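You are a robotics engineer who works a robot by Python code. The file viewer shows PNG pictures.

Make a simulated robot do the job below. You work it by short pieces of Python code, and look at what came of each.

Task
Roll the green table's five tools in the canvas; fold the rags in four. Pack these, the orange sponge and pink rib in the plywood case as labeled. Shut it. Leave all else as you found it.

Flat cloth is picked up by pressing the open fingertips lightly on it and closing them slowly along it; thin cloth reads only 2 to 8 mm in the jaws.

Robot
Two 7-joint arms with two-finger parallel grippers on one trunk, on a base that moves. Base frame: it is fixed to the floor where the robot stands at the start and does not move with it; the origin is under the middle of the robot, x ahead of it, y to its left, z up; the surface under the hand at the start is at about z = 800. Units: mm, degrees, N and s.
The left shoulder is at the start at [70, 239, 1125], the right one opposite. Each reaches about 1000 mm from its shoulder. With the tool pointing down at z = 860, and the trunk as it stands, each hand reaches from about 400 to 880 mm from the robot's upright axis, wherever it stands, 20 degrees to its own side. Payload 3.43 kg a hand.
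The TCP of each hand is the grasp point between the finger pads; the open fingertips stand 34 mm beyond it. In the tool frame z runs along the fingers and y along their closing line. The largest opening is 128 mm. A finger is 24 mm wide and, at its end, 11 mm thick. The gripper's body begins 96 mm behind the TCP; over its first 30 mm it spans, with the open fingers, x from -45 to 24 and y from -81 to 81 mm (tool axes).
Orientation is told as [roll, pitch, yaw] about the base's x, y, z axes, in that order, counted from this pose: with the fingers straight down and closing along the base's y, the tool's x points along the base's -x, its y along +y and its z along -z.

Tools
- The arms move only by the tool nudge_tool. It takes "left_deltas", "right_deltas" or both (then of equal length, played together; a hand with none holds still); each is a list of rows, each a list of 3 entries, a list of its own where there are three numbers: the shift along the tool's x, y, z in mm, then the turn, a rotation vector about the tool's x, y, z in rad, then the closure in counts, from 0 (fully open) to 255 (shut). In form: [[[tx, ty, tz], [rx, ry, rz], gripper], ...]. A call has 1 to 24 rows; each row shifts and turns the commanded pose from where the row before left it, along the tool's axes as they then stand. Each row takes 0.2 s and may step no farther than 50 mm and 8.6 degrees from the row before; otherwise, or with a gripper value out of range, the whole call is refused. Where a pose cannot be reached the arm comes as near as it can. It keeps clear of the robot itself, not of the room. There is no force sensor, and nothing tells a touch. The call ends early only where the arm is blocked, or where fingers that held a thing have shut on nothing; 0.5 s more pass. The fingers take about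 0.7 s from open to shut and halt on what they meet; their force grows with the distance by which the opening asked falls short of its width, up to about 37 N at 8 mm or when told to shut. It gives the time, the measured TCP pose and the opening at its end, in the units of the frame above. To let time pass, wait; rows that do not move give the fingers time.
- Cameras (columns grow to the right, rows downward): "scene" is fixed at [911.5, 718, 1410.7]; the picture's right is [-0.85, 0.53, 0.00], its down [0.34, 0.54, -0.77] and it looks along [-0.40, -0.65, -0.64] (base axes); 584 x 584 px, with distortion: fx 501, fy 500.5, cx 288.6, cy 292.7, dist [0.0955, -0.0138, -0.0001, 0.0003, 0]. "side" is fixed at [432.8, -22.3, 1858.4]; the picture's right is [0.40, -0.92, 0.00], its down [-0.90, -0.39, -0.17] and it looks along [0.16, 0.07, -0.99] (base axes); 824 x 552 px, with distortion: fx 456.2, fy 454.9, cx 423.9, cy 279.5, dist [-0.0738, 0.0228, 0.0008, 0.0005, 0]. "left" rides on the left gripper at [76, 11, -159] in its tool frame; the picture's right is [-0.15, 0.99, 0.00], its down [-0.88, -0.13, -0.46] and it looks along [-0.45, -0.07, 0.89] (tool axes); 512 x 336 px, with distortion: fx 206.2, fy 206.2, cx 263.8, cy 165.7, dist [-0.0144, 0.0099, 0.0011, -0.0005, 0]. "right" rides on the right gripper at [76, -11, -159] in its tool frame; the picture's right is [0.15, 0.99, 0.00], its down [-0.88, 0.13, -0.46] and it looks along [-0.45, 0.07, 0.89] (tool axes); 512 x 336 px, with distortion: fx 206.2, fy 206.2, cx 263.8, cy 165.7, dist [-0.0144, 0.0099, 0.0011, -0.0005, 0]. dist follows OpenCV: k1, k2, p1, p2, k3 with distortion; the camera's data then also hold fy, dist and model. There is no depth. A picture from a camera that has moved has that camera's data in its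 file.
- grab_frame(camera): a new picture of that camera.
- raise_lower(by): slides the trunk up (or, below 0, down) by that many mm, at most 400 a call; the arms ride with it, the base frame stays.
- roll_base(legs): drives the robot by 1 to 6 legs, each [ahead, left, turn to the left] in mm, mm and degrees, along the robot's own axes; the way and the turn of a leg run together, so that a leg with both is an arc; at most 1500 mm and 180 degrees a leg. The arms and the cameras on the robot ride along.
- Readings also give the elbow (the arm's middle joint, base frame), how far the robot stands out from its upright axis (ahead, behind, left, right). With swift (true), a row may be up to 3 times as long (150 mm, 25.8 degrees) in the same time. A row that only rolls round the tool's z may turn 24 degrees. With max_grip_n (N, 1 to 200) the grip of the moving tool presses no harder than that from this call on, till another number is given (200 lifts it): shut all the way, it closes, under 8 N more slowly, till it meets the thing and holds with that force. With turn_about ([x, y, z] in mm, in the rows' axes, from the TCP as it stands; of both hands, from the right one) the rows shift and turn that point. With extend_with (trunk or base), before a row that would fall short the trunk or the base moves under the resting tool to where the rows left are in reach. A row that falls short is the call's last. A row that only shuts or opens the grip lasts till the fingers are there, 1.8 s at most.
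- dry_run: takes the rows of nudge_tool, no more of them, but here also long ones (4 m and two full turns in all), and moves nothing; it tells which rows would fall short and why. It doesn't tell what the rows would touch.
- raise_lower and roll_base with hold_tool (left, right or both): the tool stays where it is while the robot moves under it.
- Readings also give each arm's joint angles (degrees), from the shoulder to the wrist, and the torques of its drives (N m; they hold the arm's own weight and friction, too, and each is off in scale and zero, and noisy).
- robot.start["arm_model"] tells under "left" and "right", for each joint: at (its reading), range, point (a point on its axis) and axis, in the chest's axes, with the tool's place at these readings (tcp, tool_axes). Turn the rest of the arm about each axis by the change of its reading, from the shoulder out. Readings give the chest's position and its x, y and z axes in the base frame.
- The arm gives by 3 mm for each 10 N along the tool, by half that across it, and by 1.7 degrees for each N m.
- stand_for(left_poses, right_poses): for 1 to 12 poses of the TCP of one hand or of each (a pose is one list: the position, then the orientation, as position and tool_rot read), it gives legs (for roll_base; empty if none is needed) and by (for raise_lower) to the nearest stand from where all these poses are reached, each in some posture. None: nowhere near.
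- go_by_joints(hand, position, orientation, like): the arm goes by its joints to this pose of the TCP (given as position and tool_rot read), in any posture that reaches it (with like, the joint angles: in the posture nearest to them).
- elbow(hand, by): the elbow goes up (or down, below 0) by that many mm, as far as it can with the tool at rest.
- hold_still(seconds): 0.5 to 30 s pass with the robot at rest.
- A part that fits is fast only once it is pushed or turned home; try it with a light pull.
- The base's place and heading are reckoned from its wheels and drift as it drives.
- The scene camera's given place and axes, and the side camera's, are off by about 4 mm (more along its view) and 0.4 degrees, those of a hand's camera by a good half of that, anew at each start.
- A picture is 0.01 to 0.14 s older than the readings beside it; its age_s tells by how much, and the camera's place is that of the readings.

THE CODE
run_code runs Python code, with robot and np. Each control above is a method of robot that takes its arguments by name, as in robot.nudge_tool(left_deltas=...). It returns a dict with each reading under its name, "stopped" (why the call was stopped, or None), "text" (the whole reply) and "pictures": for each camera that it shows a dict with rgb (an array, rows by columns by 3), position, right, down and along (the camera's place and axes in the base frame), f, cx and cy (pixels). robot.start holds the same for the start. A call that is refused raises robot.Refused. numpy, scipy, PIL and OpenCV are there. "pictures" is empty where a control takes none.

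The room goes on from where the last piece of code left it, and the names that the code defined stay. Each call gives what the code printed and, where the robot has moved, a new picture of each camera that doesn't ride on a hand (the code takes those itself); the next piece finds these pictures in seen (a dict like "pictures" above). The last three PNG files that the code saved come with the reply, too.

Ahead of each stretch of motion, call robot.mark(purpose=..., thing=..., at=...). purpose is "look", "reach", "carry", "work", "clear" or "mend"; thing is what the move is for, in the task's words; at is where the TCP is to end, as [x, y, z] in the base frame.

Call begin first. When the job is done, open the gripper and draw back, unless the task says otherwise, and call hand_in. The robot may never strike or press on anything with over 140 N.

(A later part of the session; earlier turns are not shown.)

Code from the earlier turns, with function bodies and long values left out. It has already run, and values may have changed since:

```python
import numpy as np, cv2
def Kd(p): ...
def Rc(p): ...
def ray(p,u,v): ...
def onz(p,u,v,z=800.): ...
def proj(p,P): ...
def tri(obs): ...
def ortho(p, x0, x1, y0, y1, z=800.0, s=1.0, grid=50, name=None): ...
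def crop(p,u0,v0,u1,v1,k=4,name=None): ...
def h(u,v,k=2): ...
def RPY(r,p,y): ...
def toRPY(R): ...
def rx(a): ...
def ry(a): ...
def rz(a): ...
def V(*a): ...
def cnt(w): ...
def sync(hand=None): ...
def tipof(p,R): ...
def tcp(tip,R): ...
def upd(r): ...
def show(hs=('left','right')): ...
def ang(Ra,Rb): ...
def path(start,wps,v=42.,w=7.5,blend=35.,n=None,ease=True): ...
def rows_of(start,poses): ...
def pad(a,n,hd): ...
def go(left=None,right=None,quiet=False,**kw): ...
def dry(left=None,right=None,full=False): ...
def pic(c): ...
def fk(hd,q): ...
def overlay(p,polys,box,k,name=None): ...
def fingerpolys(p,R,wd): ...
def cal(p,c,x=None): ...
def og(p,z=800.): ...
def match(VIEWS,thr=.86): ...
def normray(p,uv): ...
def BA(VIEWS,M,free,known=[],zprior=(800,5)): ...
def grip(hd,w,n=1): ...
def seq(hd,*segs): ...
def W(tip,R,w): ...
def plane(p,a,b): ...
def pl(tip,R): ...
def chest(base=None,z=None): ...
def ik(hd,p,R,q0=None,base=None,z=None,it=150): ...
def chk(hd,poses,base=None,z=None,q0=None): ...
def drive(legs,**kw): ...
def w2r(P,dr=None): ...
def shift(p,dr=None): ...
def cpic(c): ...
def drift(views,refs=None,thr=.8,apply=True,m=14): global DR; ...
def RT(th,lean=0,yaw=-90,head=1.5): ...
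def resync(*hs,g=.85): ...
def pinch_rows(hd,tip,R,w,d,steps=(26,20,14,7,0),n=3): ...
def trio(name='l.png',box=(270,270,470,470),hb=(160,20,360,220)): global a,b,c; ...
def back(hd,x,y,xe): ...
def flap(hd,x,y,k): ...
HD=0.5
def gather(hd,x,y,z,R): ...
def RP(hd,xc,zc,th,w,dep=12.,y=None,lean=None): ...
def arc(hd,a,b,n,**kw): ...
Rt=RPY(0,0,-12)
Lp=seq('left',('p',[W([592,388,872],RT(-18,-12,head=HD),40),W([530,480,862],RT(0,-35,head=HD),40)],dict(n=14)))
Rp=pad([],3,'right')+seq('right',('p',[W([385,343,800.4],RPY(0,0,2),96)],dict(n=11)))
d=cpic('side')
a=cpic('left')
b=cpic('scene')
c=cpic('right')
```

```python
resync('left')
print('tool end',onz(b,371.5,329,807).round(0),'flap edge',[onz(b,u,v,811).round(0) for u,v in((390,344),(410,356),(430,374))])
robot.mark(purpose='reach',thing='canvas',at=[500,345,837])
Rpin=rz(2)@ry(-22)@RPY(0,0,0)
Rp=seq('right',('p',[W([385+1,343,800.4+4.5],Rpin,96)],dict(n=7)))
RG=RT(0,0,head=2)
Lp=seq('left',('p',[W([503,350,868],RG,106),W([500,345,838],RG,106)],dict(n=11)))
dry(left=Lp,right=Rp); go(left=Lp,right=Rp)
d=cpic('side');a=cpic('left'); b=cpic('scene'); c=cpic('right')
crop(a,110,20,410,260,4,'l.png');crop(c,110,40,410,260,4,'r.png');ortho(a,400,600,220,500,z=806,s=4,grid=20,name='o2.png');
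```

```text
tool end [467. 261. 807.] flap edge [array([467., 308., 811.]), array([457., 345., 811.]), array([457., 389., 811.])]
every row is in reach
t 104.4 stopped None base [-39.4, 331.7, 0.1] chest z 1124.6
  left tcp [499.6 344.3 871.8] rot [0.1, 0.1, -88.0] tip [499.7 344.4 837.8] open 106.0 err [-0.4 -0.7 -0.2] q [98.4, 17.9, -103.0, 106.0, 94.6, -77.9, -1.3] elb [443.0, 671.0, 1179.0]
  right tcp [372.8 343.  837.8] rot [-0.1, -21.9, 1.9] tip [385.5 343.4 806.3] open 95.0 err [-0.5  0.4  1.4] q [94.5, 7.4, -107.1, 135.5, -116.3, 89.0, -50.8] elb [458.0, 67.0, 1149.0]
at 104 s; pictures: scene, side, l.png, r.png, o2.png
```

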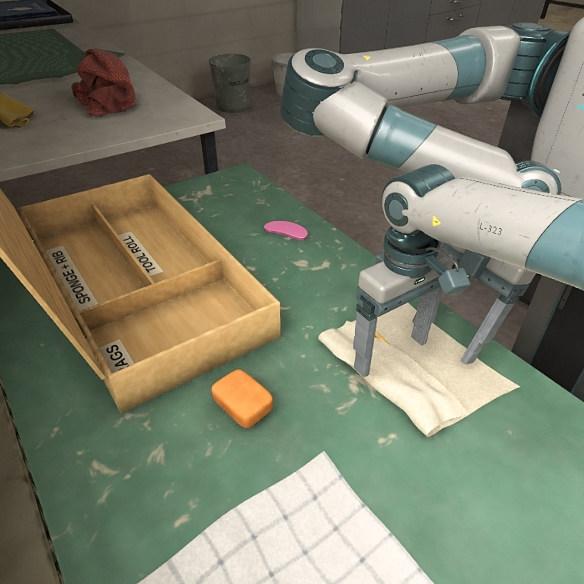

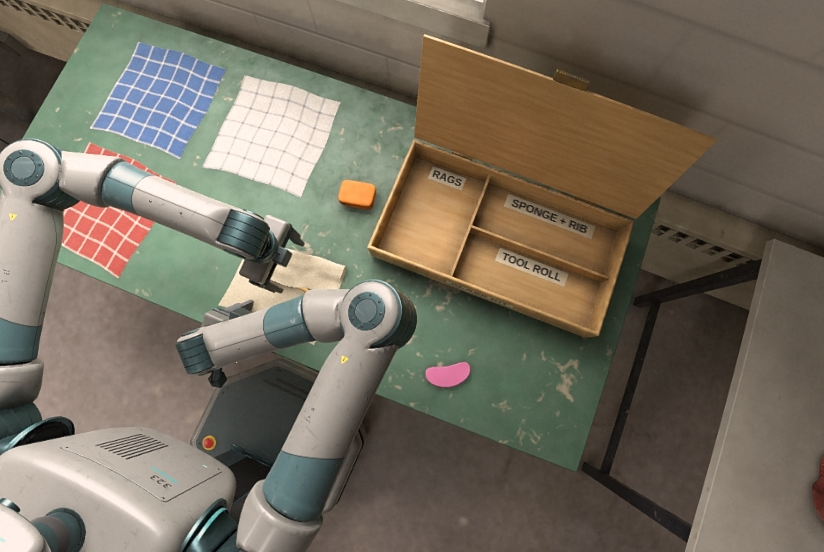

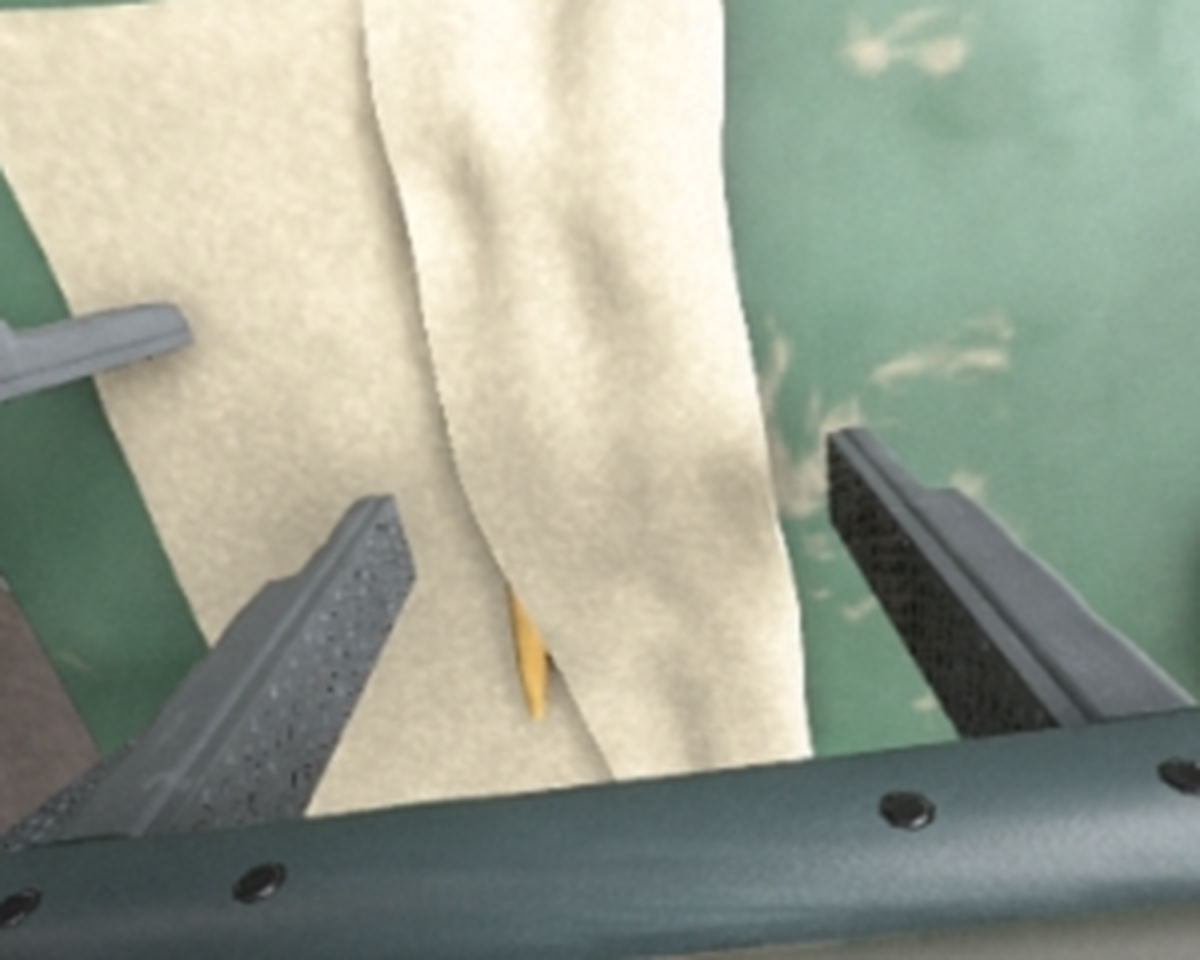

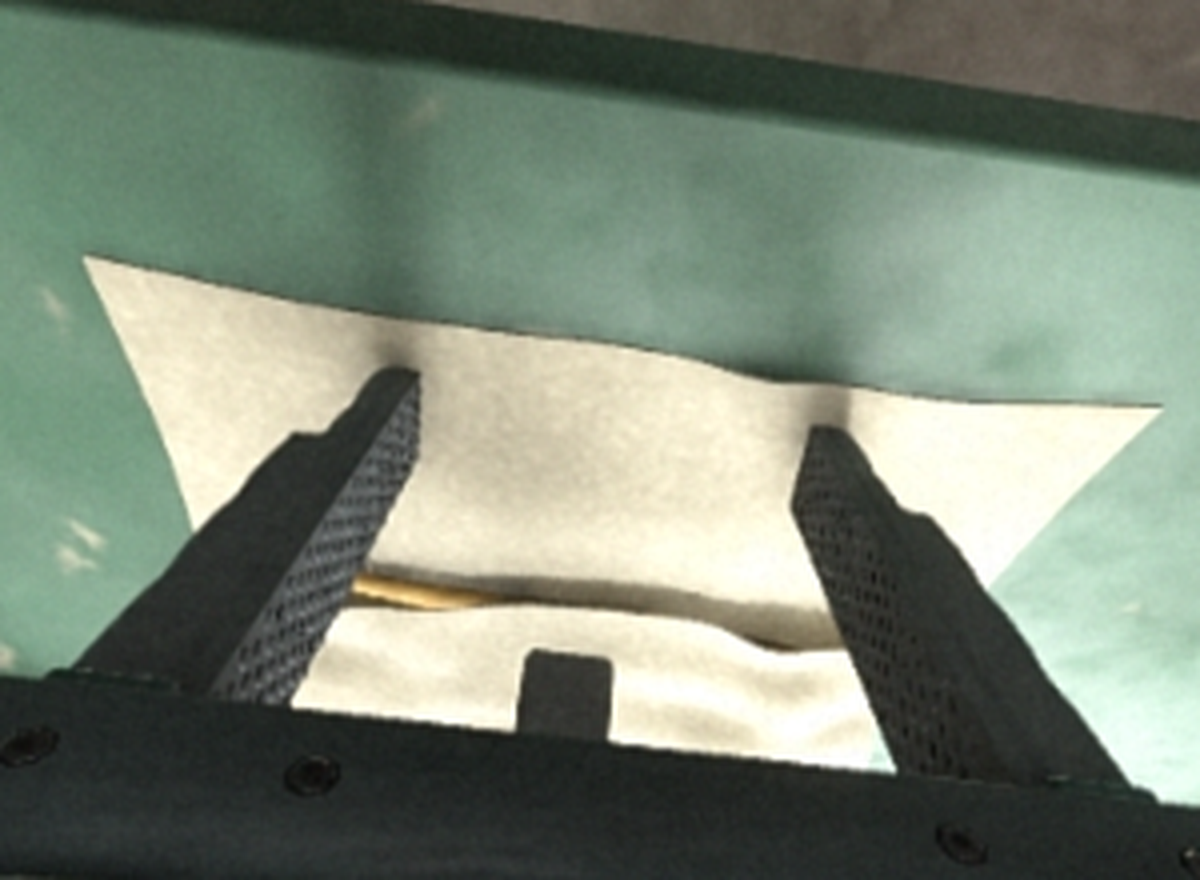

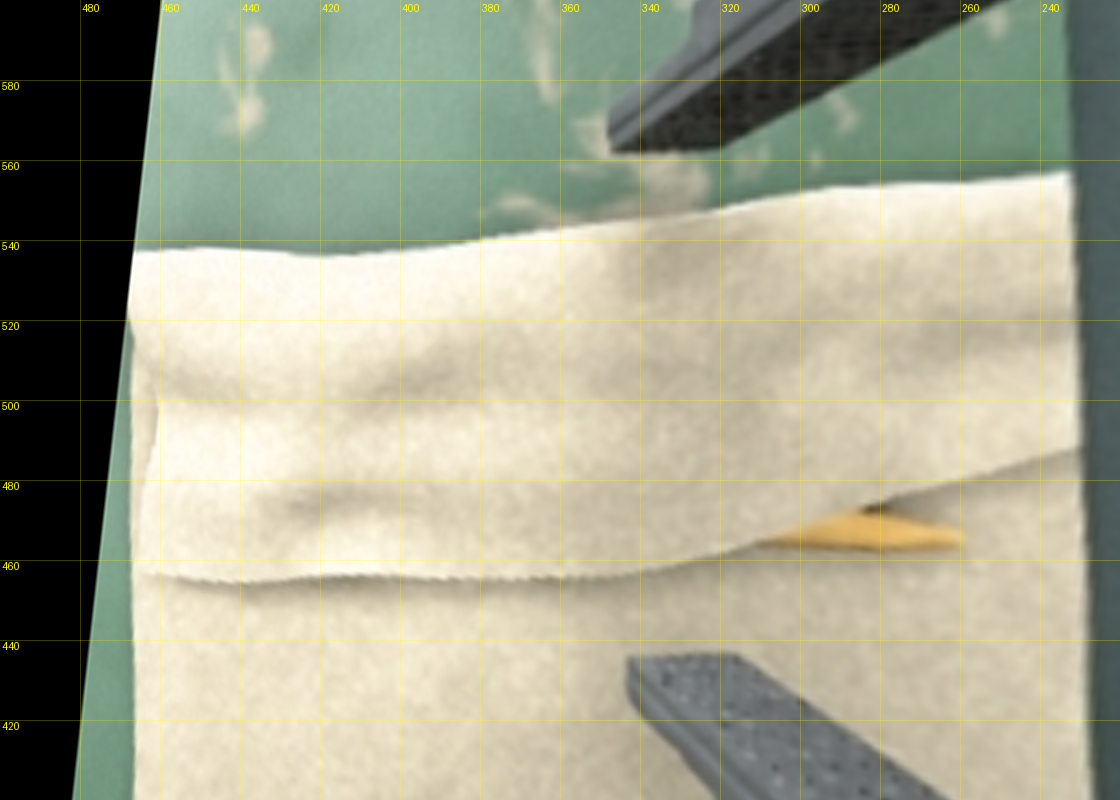

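```python
resync('left')
robot.mark(purpose='work',thing='canvas',at=[525,345,837])
def sweep(ws,xf=553.,z=802.9): return [W([xf-w/2,345,z],RG,w) for w in ws]
Lp=seq('left',('p',[W([500,345,802.9],RG,106)],dict(n=3)))+sweep([106,101,95,89,83,77,71,65,59,59])
go(left=Lp)
d=cpic('side');a=cpic('left'); b=cpic('scene'); c=cpic('right')
crop(a,110,20,410,260,4,'l.png');crop(c,110,120,410,260,4,'r.png');crop(b,310,290,530,470,5,'s.png');
```

```text
t 107.5 stopped None base [-39.4, 331.7, 0.1] chest z 1125.8
  left tcp [523.8 345.1 837. ] rot [-0.2, 0.0, -88.0] tip [523.7 345.1 803. ] open 59.2 err [0.3 0.1 0.1] q [95.1, 17.1, -104.8, 100.8, 92.4, -76.1, -5.2] elb [447.0, 665.0, 1155.0]
at 108 s; pictures: scene, side, l.png, r.png, s.png
```

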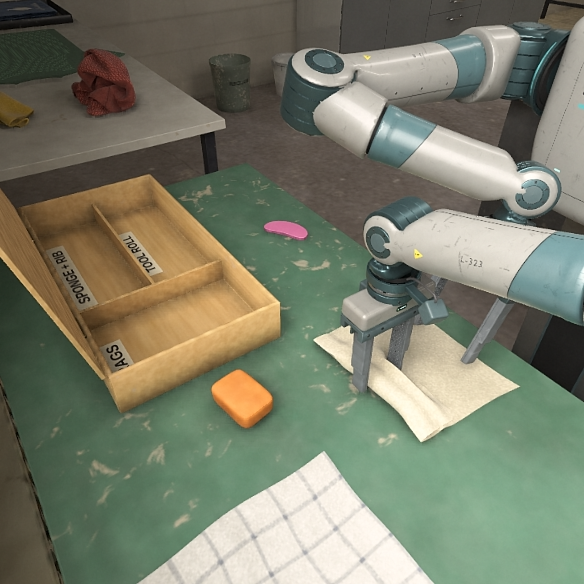

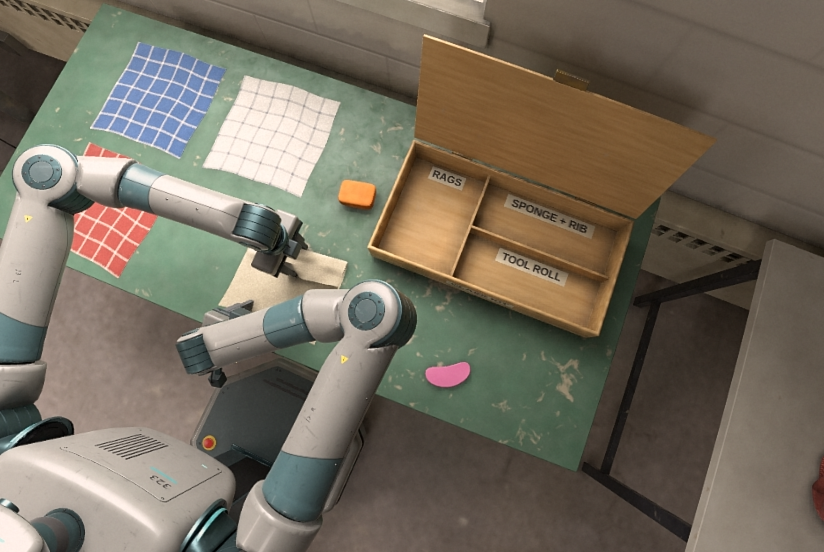

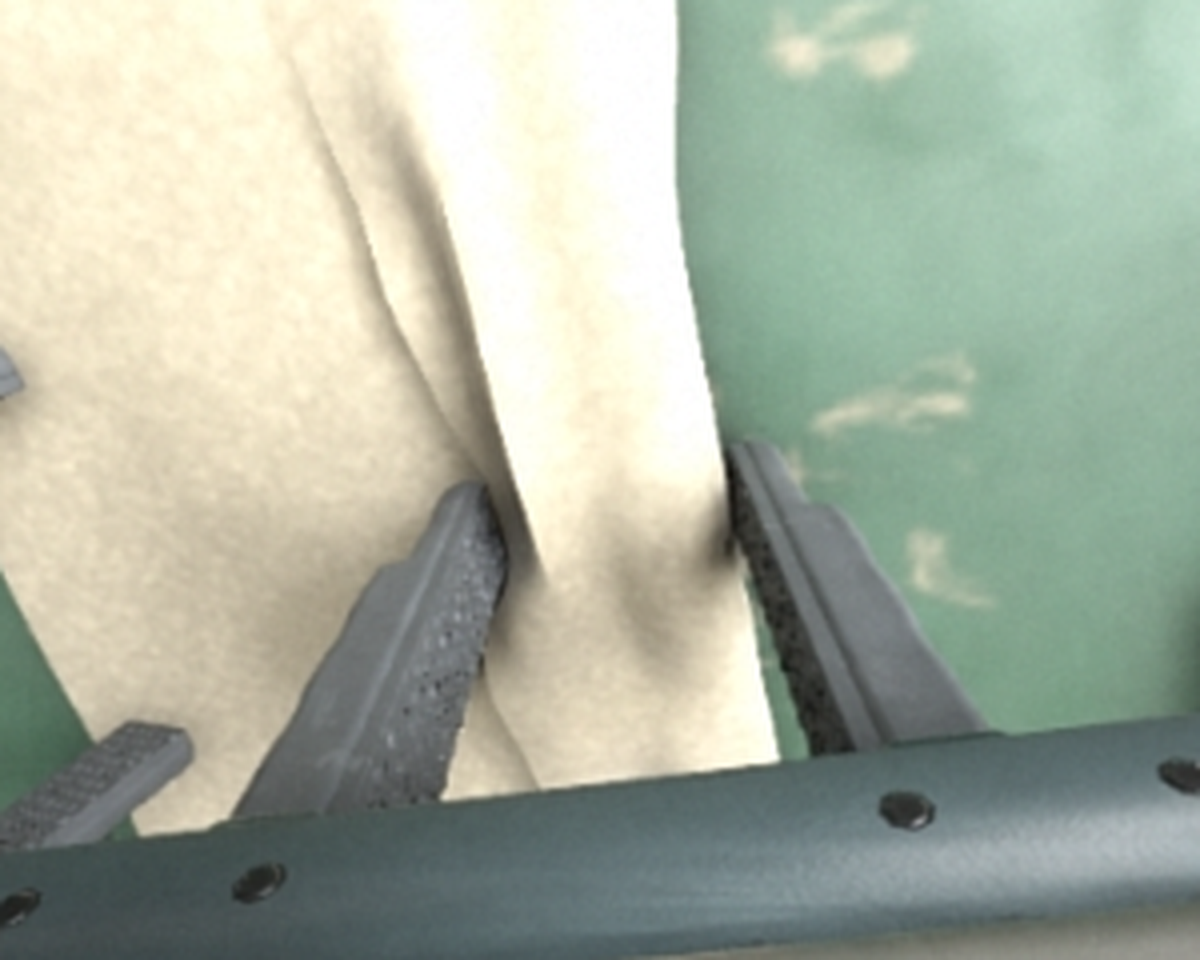

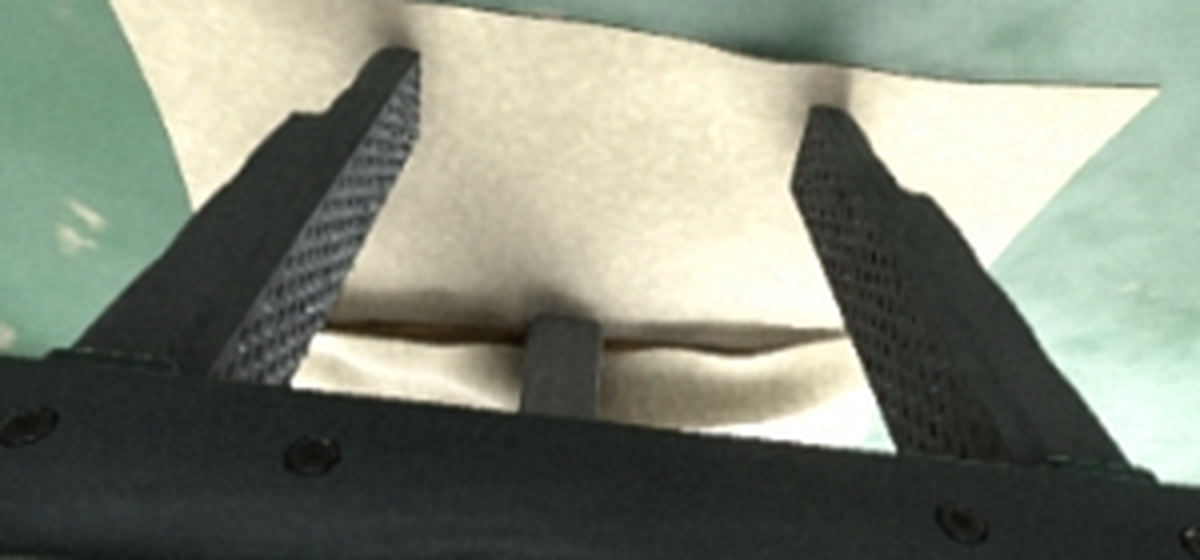

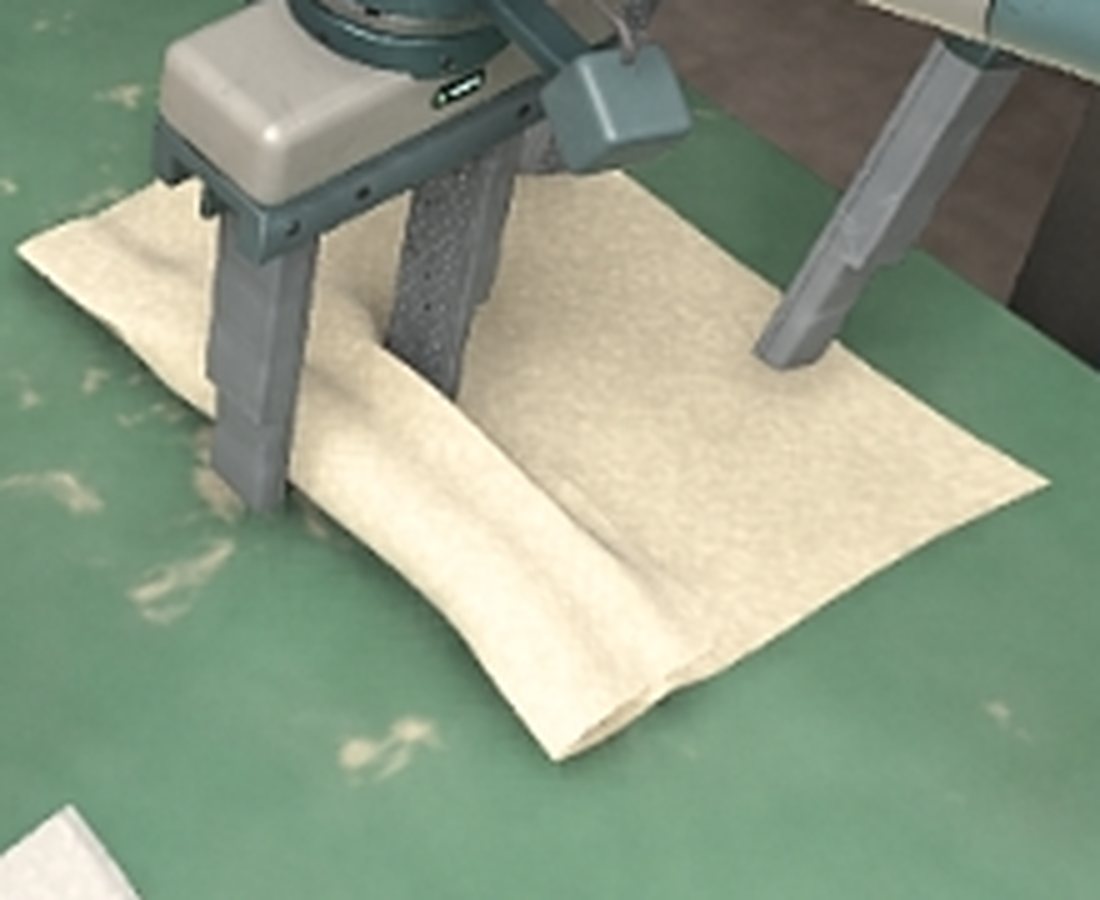

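```python
Lp=[W([xf-w/2,345,802.9],RG,w) for xf,w in((553.5,54),(554,49),(554.5,44),(555,39),(555,34),(555,34))]
go(left=Lp)
d=cpic('side');a=cpic('left'); b=cpic('scene'); c=cpic('right')
crop(a,110,0,410,240,4,'l.png');crop(c,110,120,410,260,4,'r.png');crop(b,300,290,530,470,5,'s.png');
```

```text
t 109.3 stopped None base [-39.4, 331.7, 0.1] chest z 1125.8
  left tcp [538.7 345.  837. ] rot [-0.3, 0.1, -87.9] tip [538.5 345.1 803. ] open 32.8 err [0.7 0.  0.1] q [94.8, 16.6, -104.5, 97.8, 92.9, -76.6, -7.7] elb [448.0, 661.0, 1153.0]
at 110 s; pictures: scene, side, l.png, r.png, s.png
```

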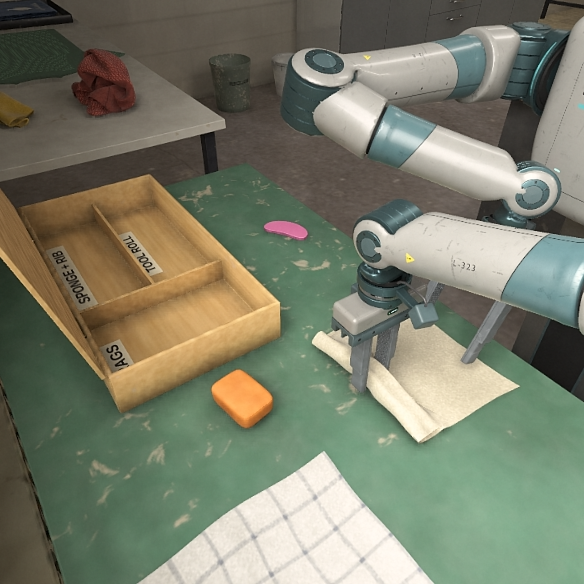

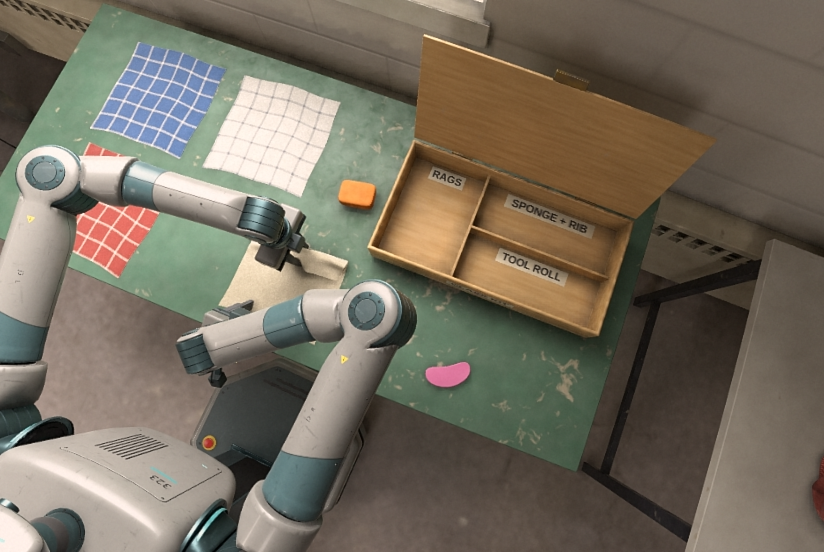

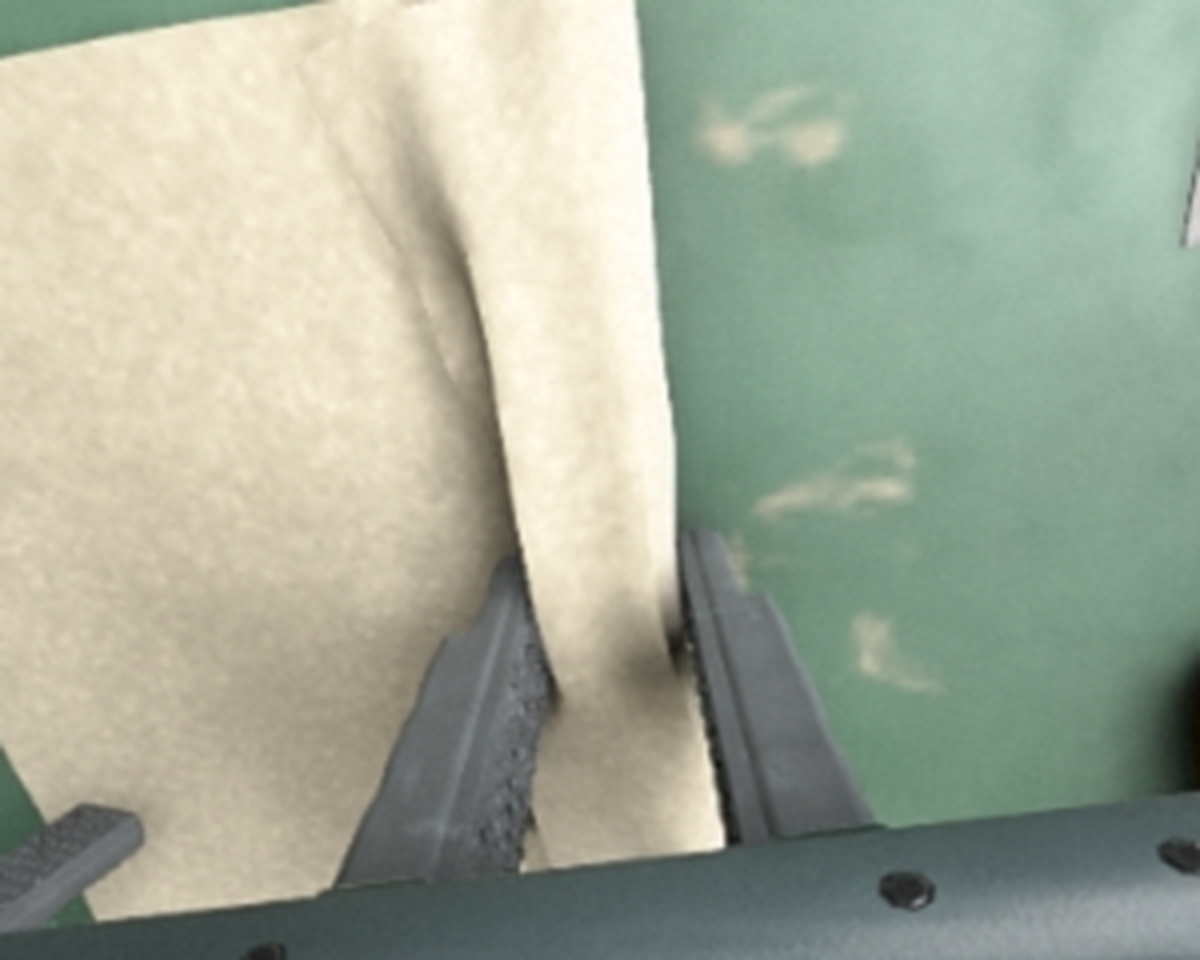

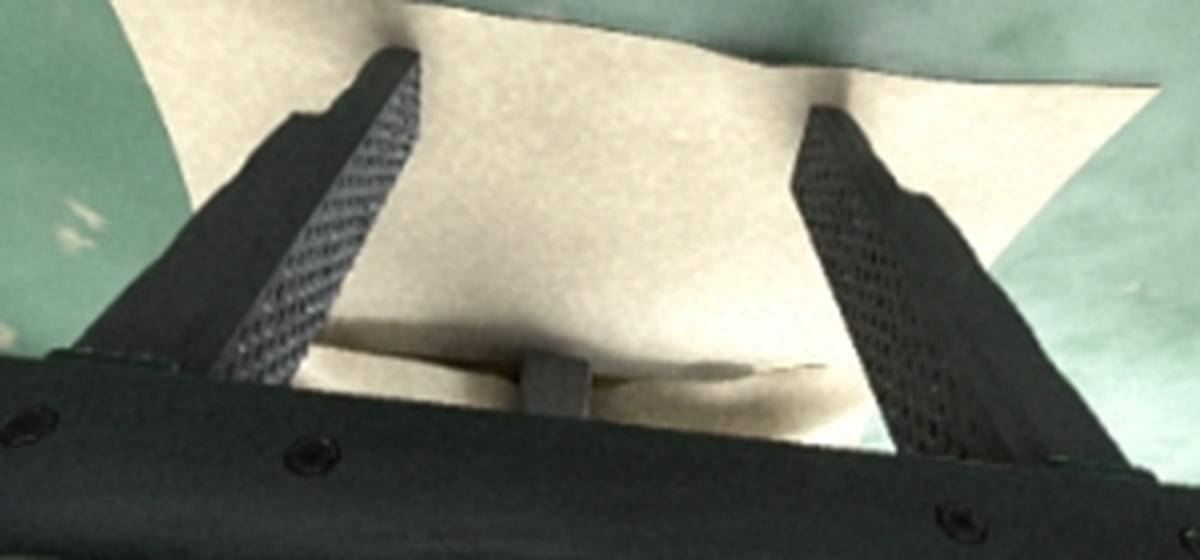

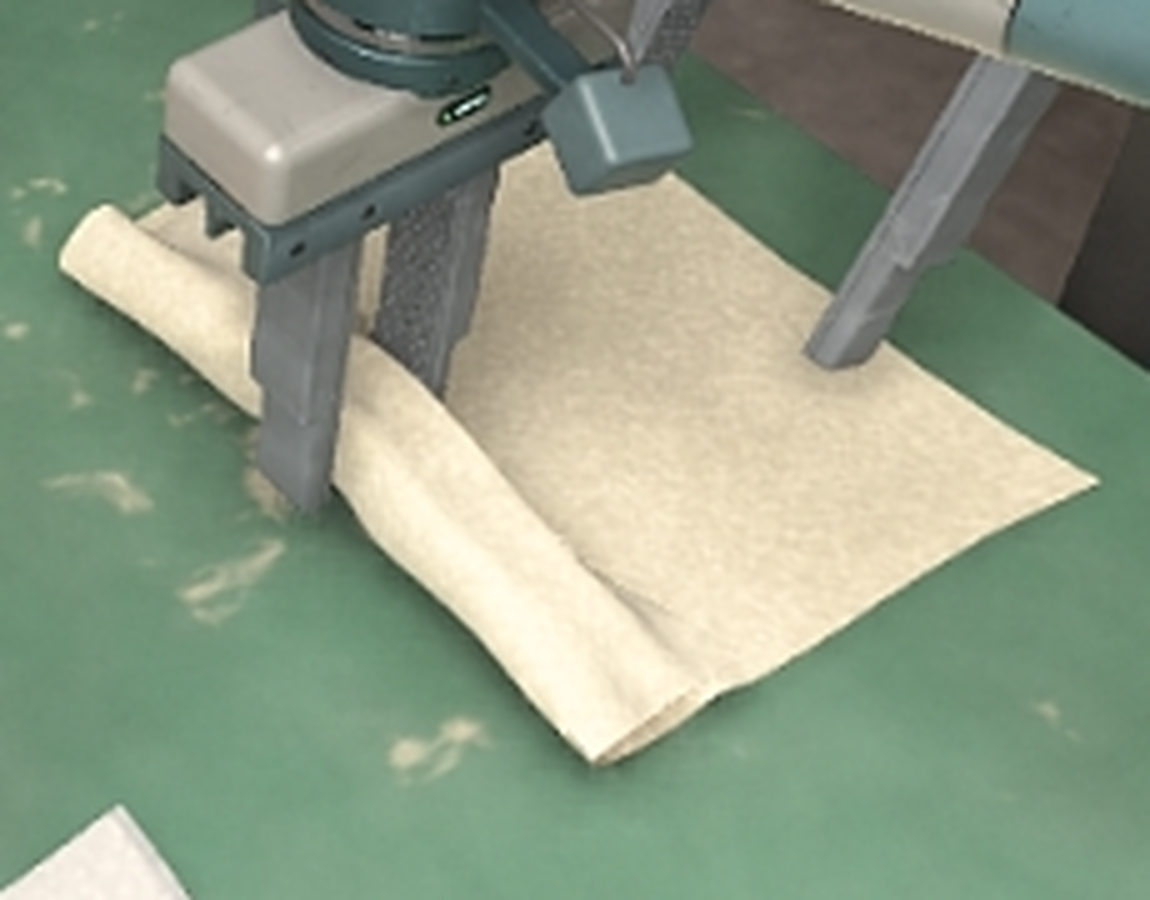

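```python
print('tail corners',onz(b,519,386.5,801).round(0),onz(b,403,297,801).round(0))
resync('left')
robot.mark(purpose='reach',thing='canvas',at=[389,430,858])
Lp=seq('left',('g',44,1),('p',[W([538,346,858],RG,46),W([470,425,872],RG,58),W([389,432,826],RG,58)],dict(n=14)))
Rp=seq('right',('p',[W([384,335,835],rz(-8)@ry(-16)@RPY(0,0,0),90),W([391,258,826],RG,58)],dict(n=15,blend=20)))
dry(left=Lp,right=Rp); go(left=Lp,right=Rp)
d=cpic('side');a=cpic('left'); b=cpic('scene'); c=cpic('right')
ortho(a,320,600,330,500,z=801.5,s=3,grid=10,name='o.png');ortho(c,320,600,200,420,z=801.5,s=3,grid=10,name='o2.png');crop(b,300,290,530,470,5,'s.png');
```

```text
tail corners [354. 471. 801.] [359. 221. 801.]
every row is in reach
t 113.2 stopped None base [-39.4, 331.7, 0.1] chest z 1125.5
  left tcp [389.1 431.3 859.3] rot [-0.1, 0.1, -87.9] tip [389.  431.4 825.3] open 56.7 err [ 0.1 -0.7 -0.7] q [98.9, 30.3, -105.8, 131.5, 88.2, -76.6, 12.4] elb [411.0, 758.0, 1177.0]
  right tcp [390.7 259.1 859.6] rot [-0.2, -0.1, -88.2] tip [390.6 259.  825.6] open 58.9 err [-0.3  1.1 -0.4] q [89.8, 27.1, -94.9, 129.1, -93.3, 86.3, 10.3] elb [426.0, -76.0, 1122.0]
at 113 s; pictures: scene, side, o.png, o2.png, s.png
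```

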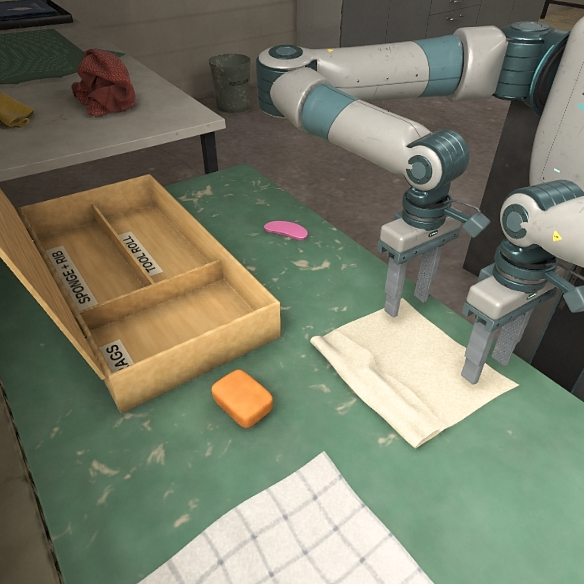

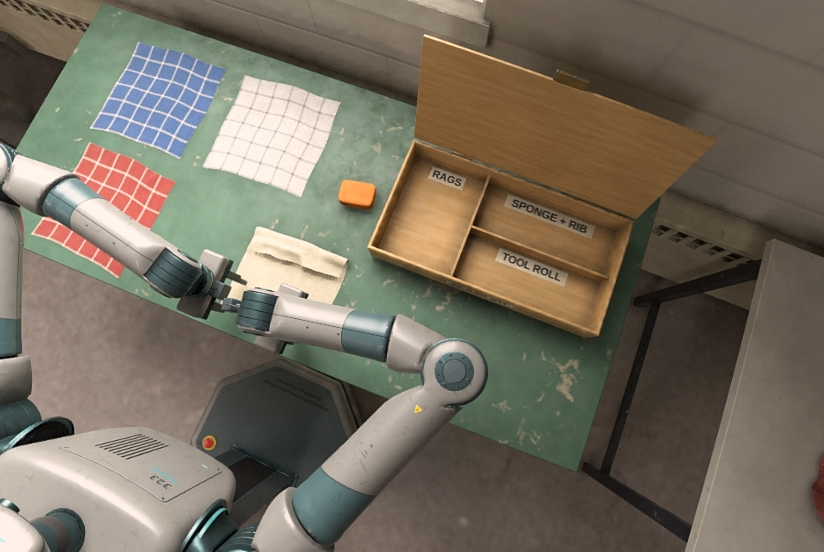

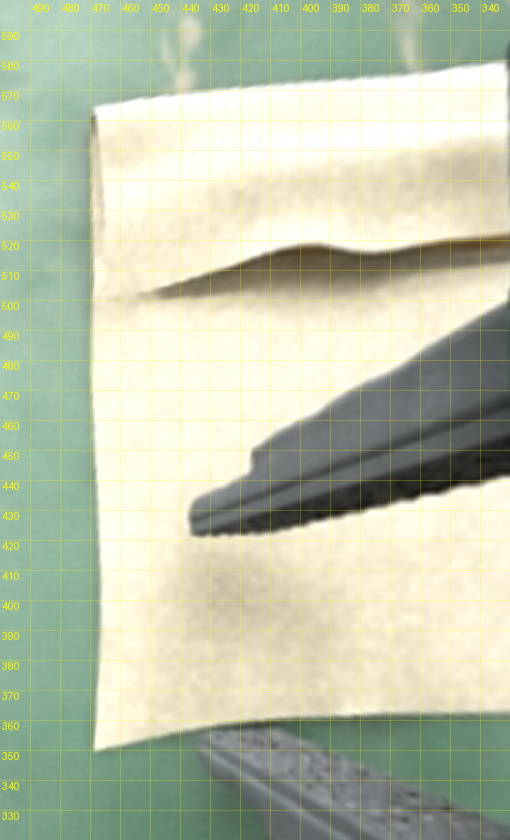

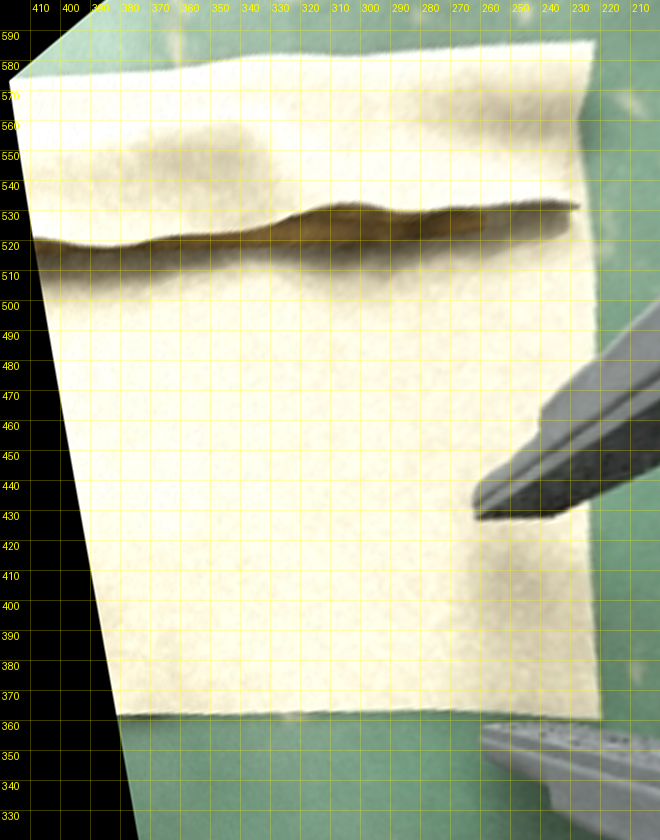

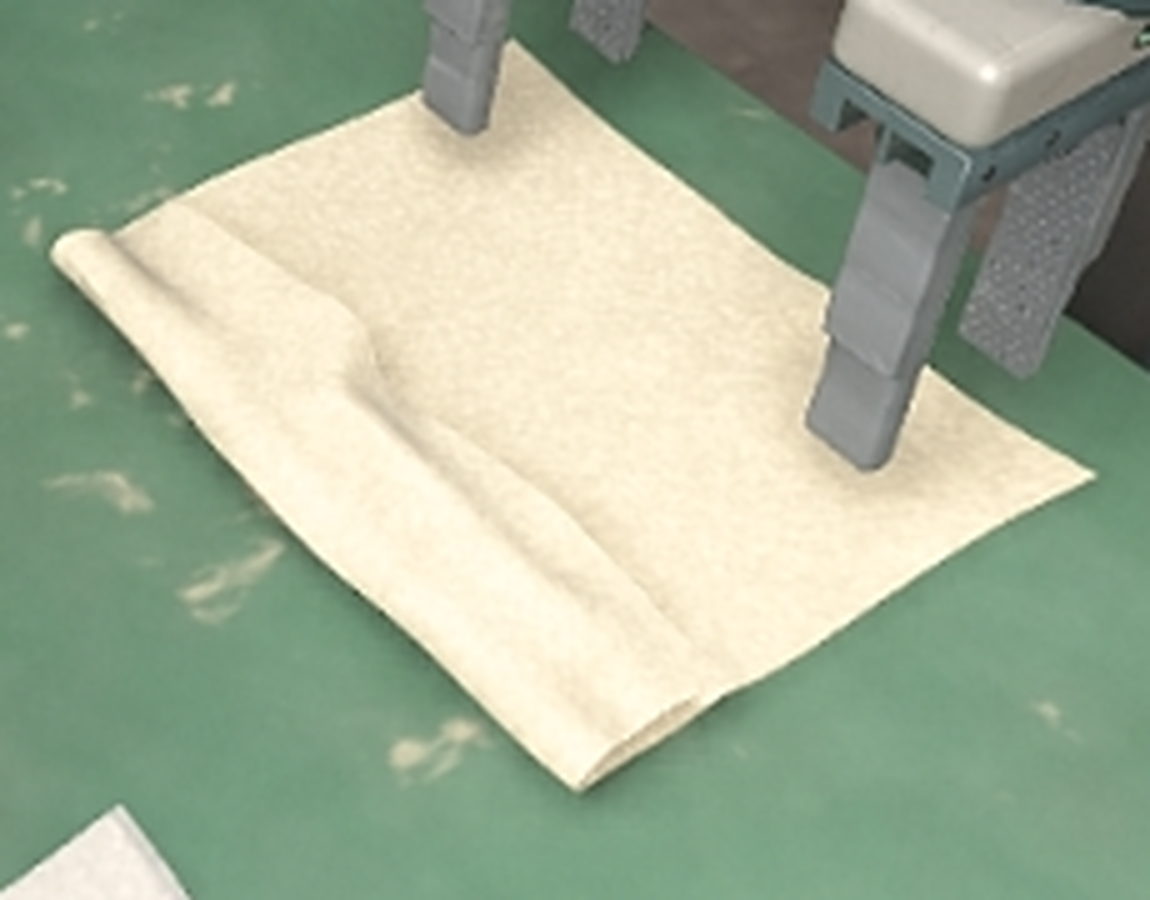

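```python
resync()
def pinch_rows(hd,tip,R,w=58,d=(0,0,0),steps=None,n=3,pre=None):
    """down to tip, then close slowly; the hand leads along d so that the finger on that side stays put"""
    tip=np.array(tip,float); d=np.array(d,float)
    o=seq(hd,('p',(pre or [])+[W(tip,R,w)],dict(n=n,blend=15)),('g',w,1))
    steps=list(np.arange(w-7,8,-7.))+[0] if steps is None else list(steps)
    ws=[w]+steps; lead=steps+[0]
    for s,l in zip(ws,lead): o.append(W(tip+d*(w-max((l*2+s)/3,4))/2,R,s))
    return o+[o[-1]]
up=V(1,0,0)
robot.mark(purpose='reach',thing='canvas',at=[414,432,833])
go(left=pinch_rows('left',[389.5,432,799.2],RG,58,up*.95),right=pinch_rows('right',[394,259,799.2],RG,58,up*.95),max_grip_n=200)
trio(hb=(160,20,360,220),box=(310,280,530,500))
```

```text
t 116.8 stopped None base [-39.4, 331.7, 0.1] chest z 1124.6
  left tcp [414.9 432.2 835.7] rot [0.1, 0.3, -87.8] tip [415.  432.4 801.7] open 3.1 err [-0.2  0.2  2.5] q [96.5, 30.2, -107.0, 126.8, 86.0, -76.1, 8.4] elb [413.0, 758.0, 1159.0]
  right tcp [419.3 259.5 835.9] rot [0.2, -0.2, -87.7] tip [419.4 259.4 801.9] open 2.5 err [-0.3  0.5  2.7] q [88.3, 27.1, -97.0, 124.1, -95.9, 84.7, 5.0] elb [425.0, -76.0, 1110.0]
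at 117 s; pictures: scene, side, l.png
```

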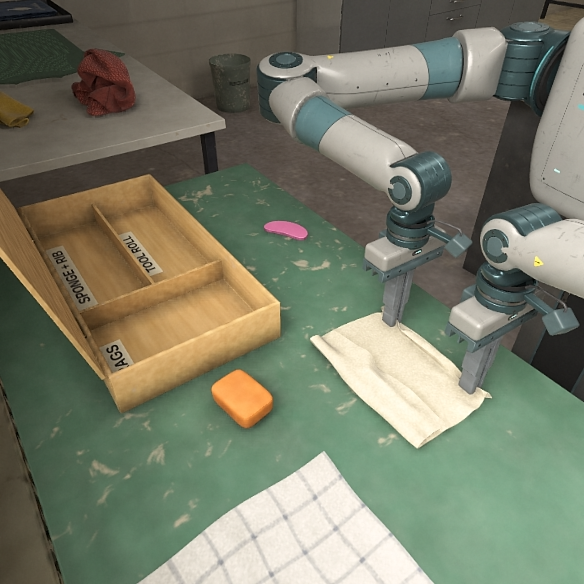

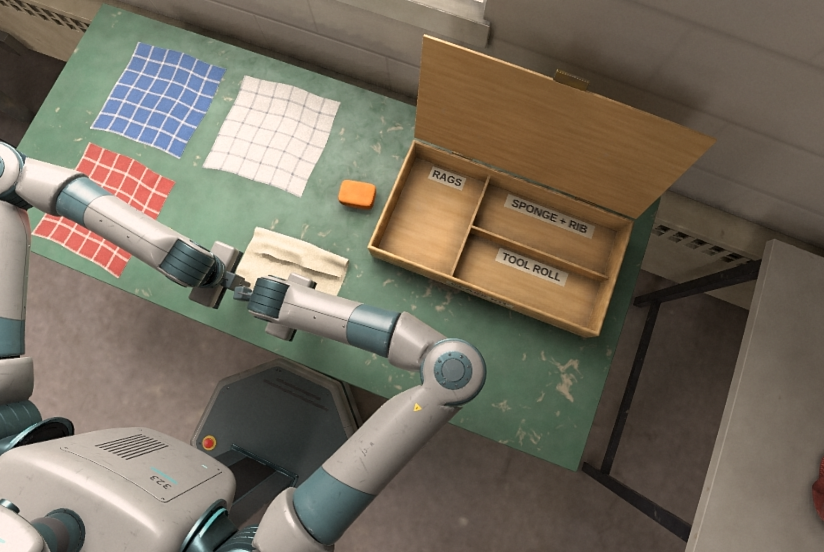

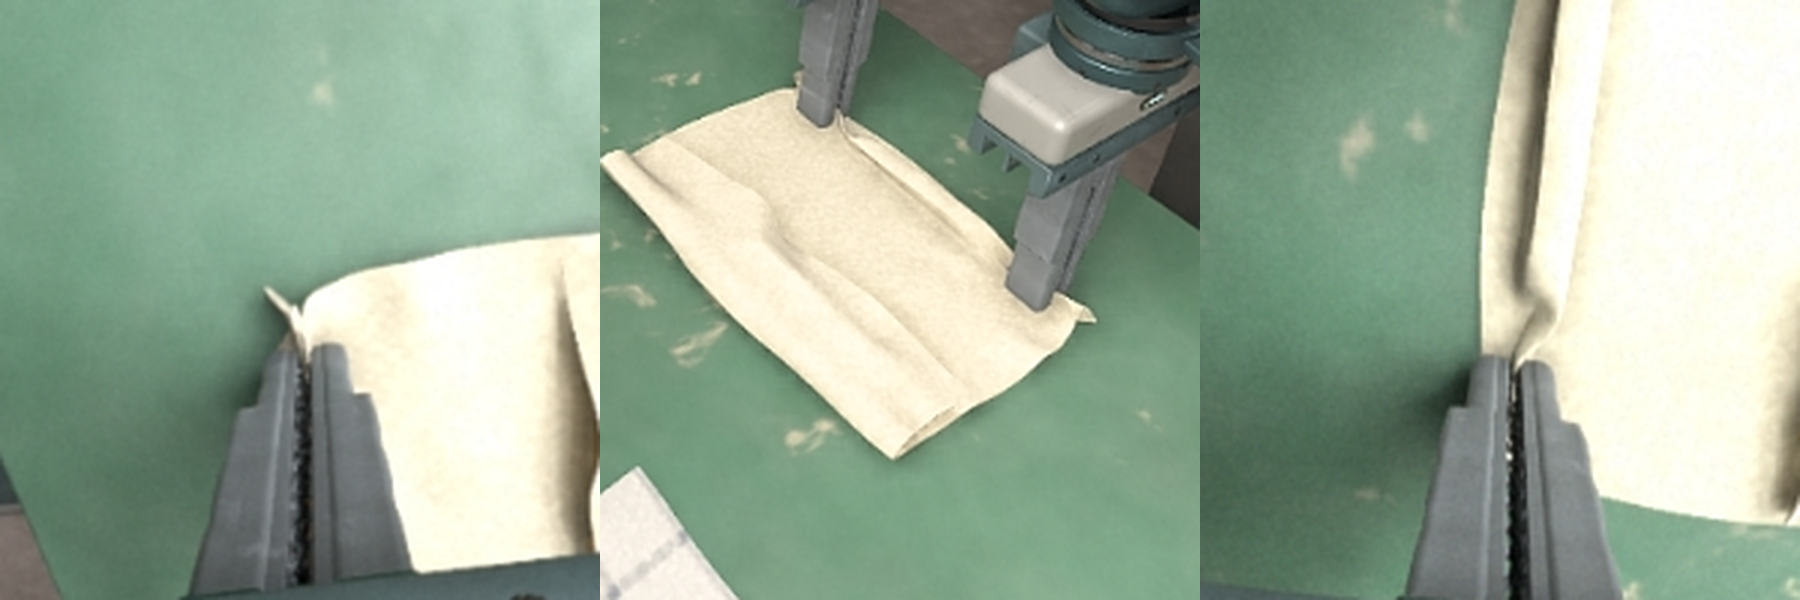

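```python
robot.mark(purpose='work',thing='canvas',at=[615,432,862])
def over(hd,x0,y):
    dx=x0-415
    wp=[W([x0+6,y,832],RT(0,head=2),0),W([450+dx,y,866],RT(-4,head=2),0),W([510+dx,y,888],RT(-14,head=2),0),W([568+dx,y,866],RT(-26,head=2),0),W([594+dx,y,836],RT(-35,head=2),0)]
    return seq(hd,('p',wp,dict(n=17,blend=20)))
Lp=over('left',415,432);Rp=over('right',421,259)
dry(left=Lp,right=Rp); go(left=Lp,right=Rp)
trio(hb=(140,0,380,240),box=(290,290,490,490))
d=cpic('side');ortho(d,460,680,190,520,z=812,s=3,grid=20,name='o2.png');
```

```text
every row is in reach
t 120.7 stopped None base [-39.4, 331.7, 0.1] chest z 1124.0
  left tcp [613.8 433.1 865.1] rot [-34.8, 0.0, -87.8] tip [594.4 432.4 837.2] open 3.1 err [0.3 0.4 1.2] q [89.1, 9.9, -101.1, 47.2, 119.0, -108.0, -49.3] elb [456.0, 612.0, 1111.0]
  right tcp [619.8 260.3 864.4] rot [-34.7, -0.1, -88.2] tip [600.5 259.6 836.4] open 2.5 err [0.3 0.6 0.5] q [87.5, 3.8, -97.7, 39.8, -65.7, 111.4, -53.3] elb [458.0, 95.0, 1101.0]
at 121 s; pictures: scene, side, l.png, o2.png
```

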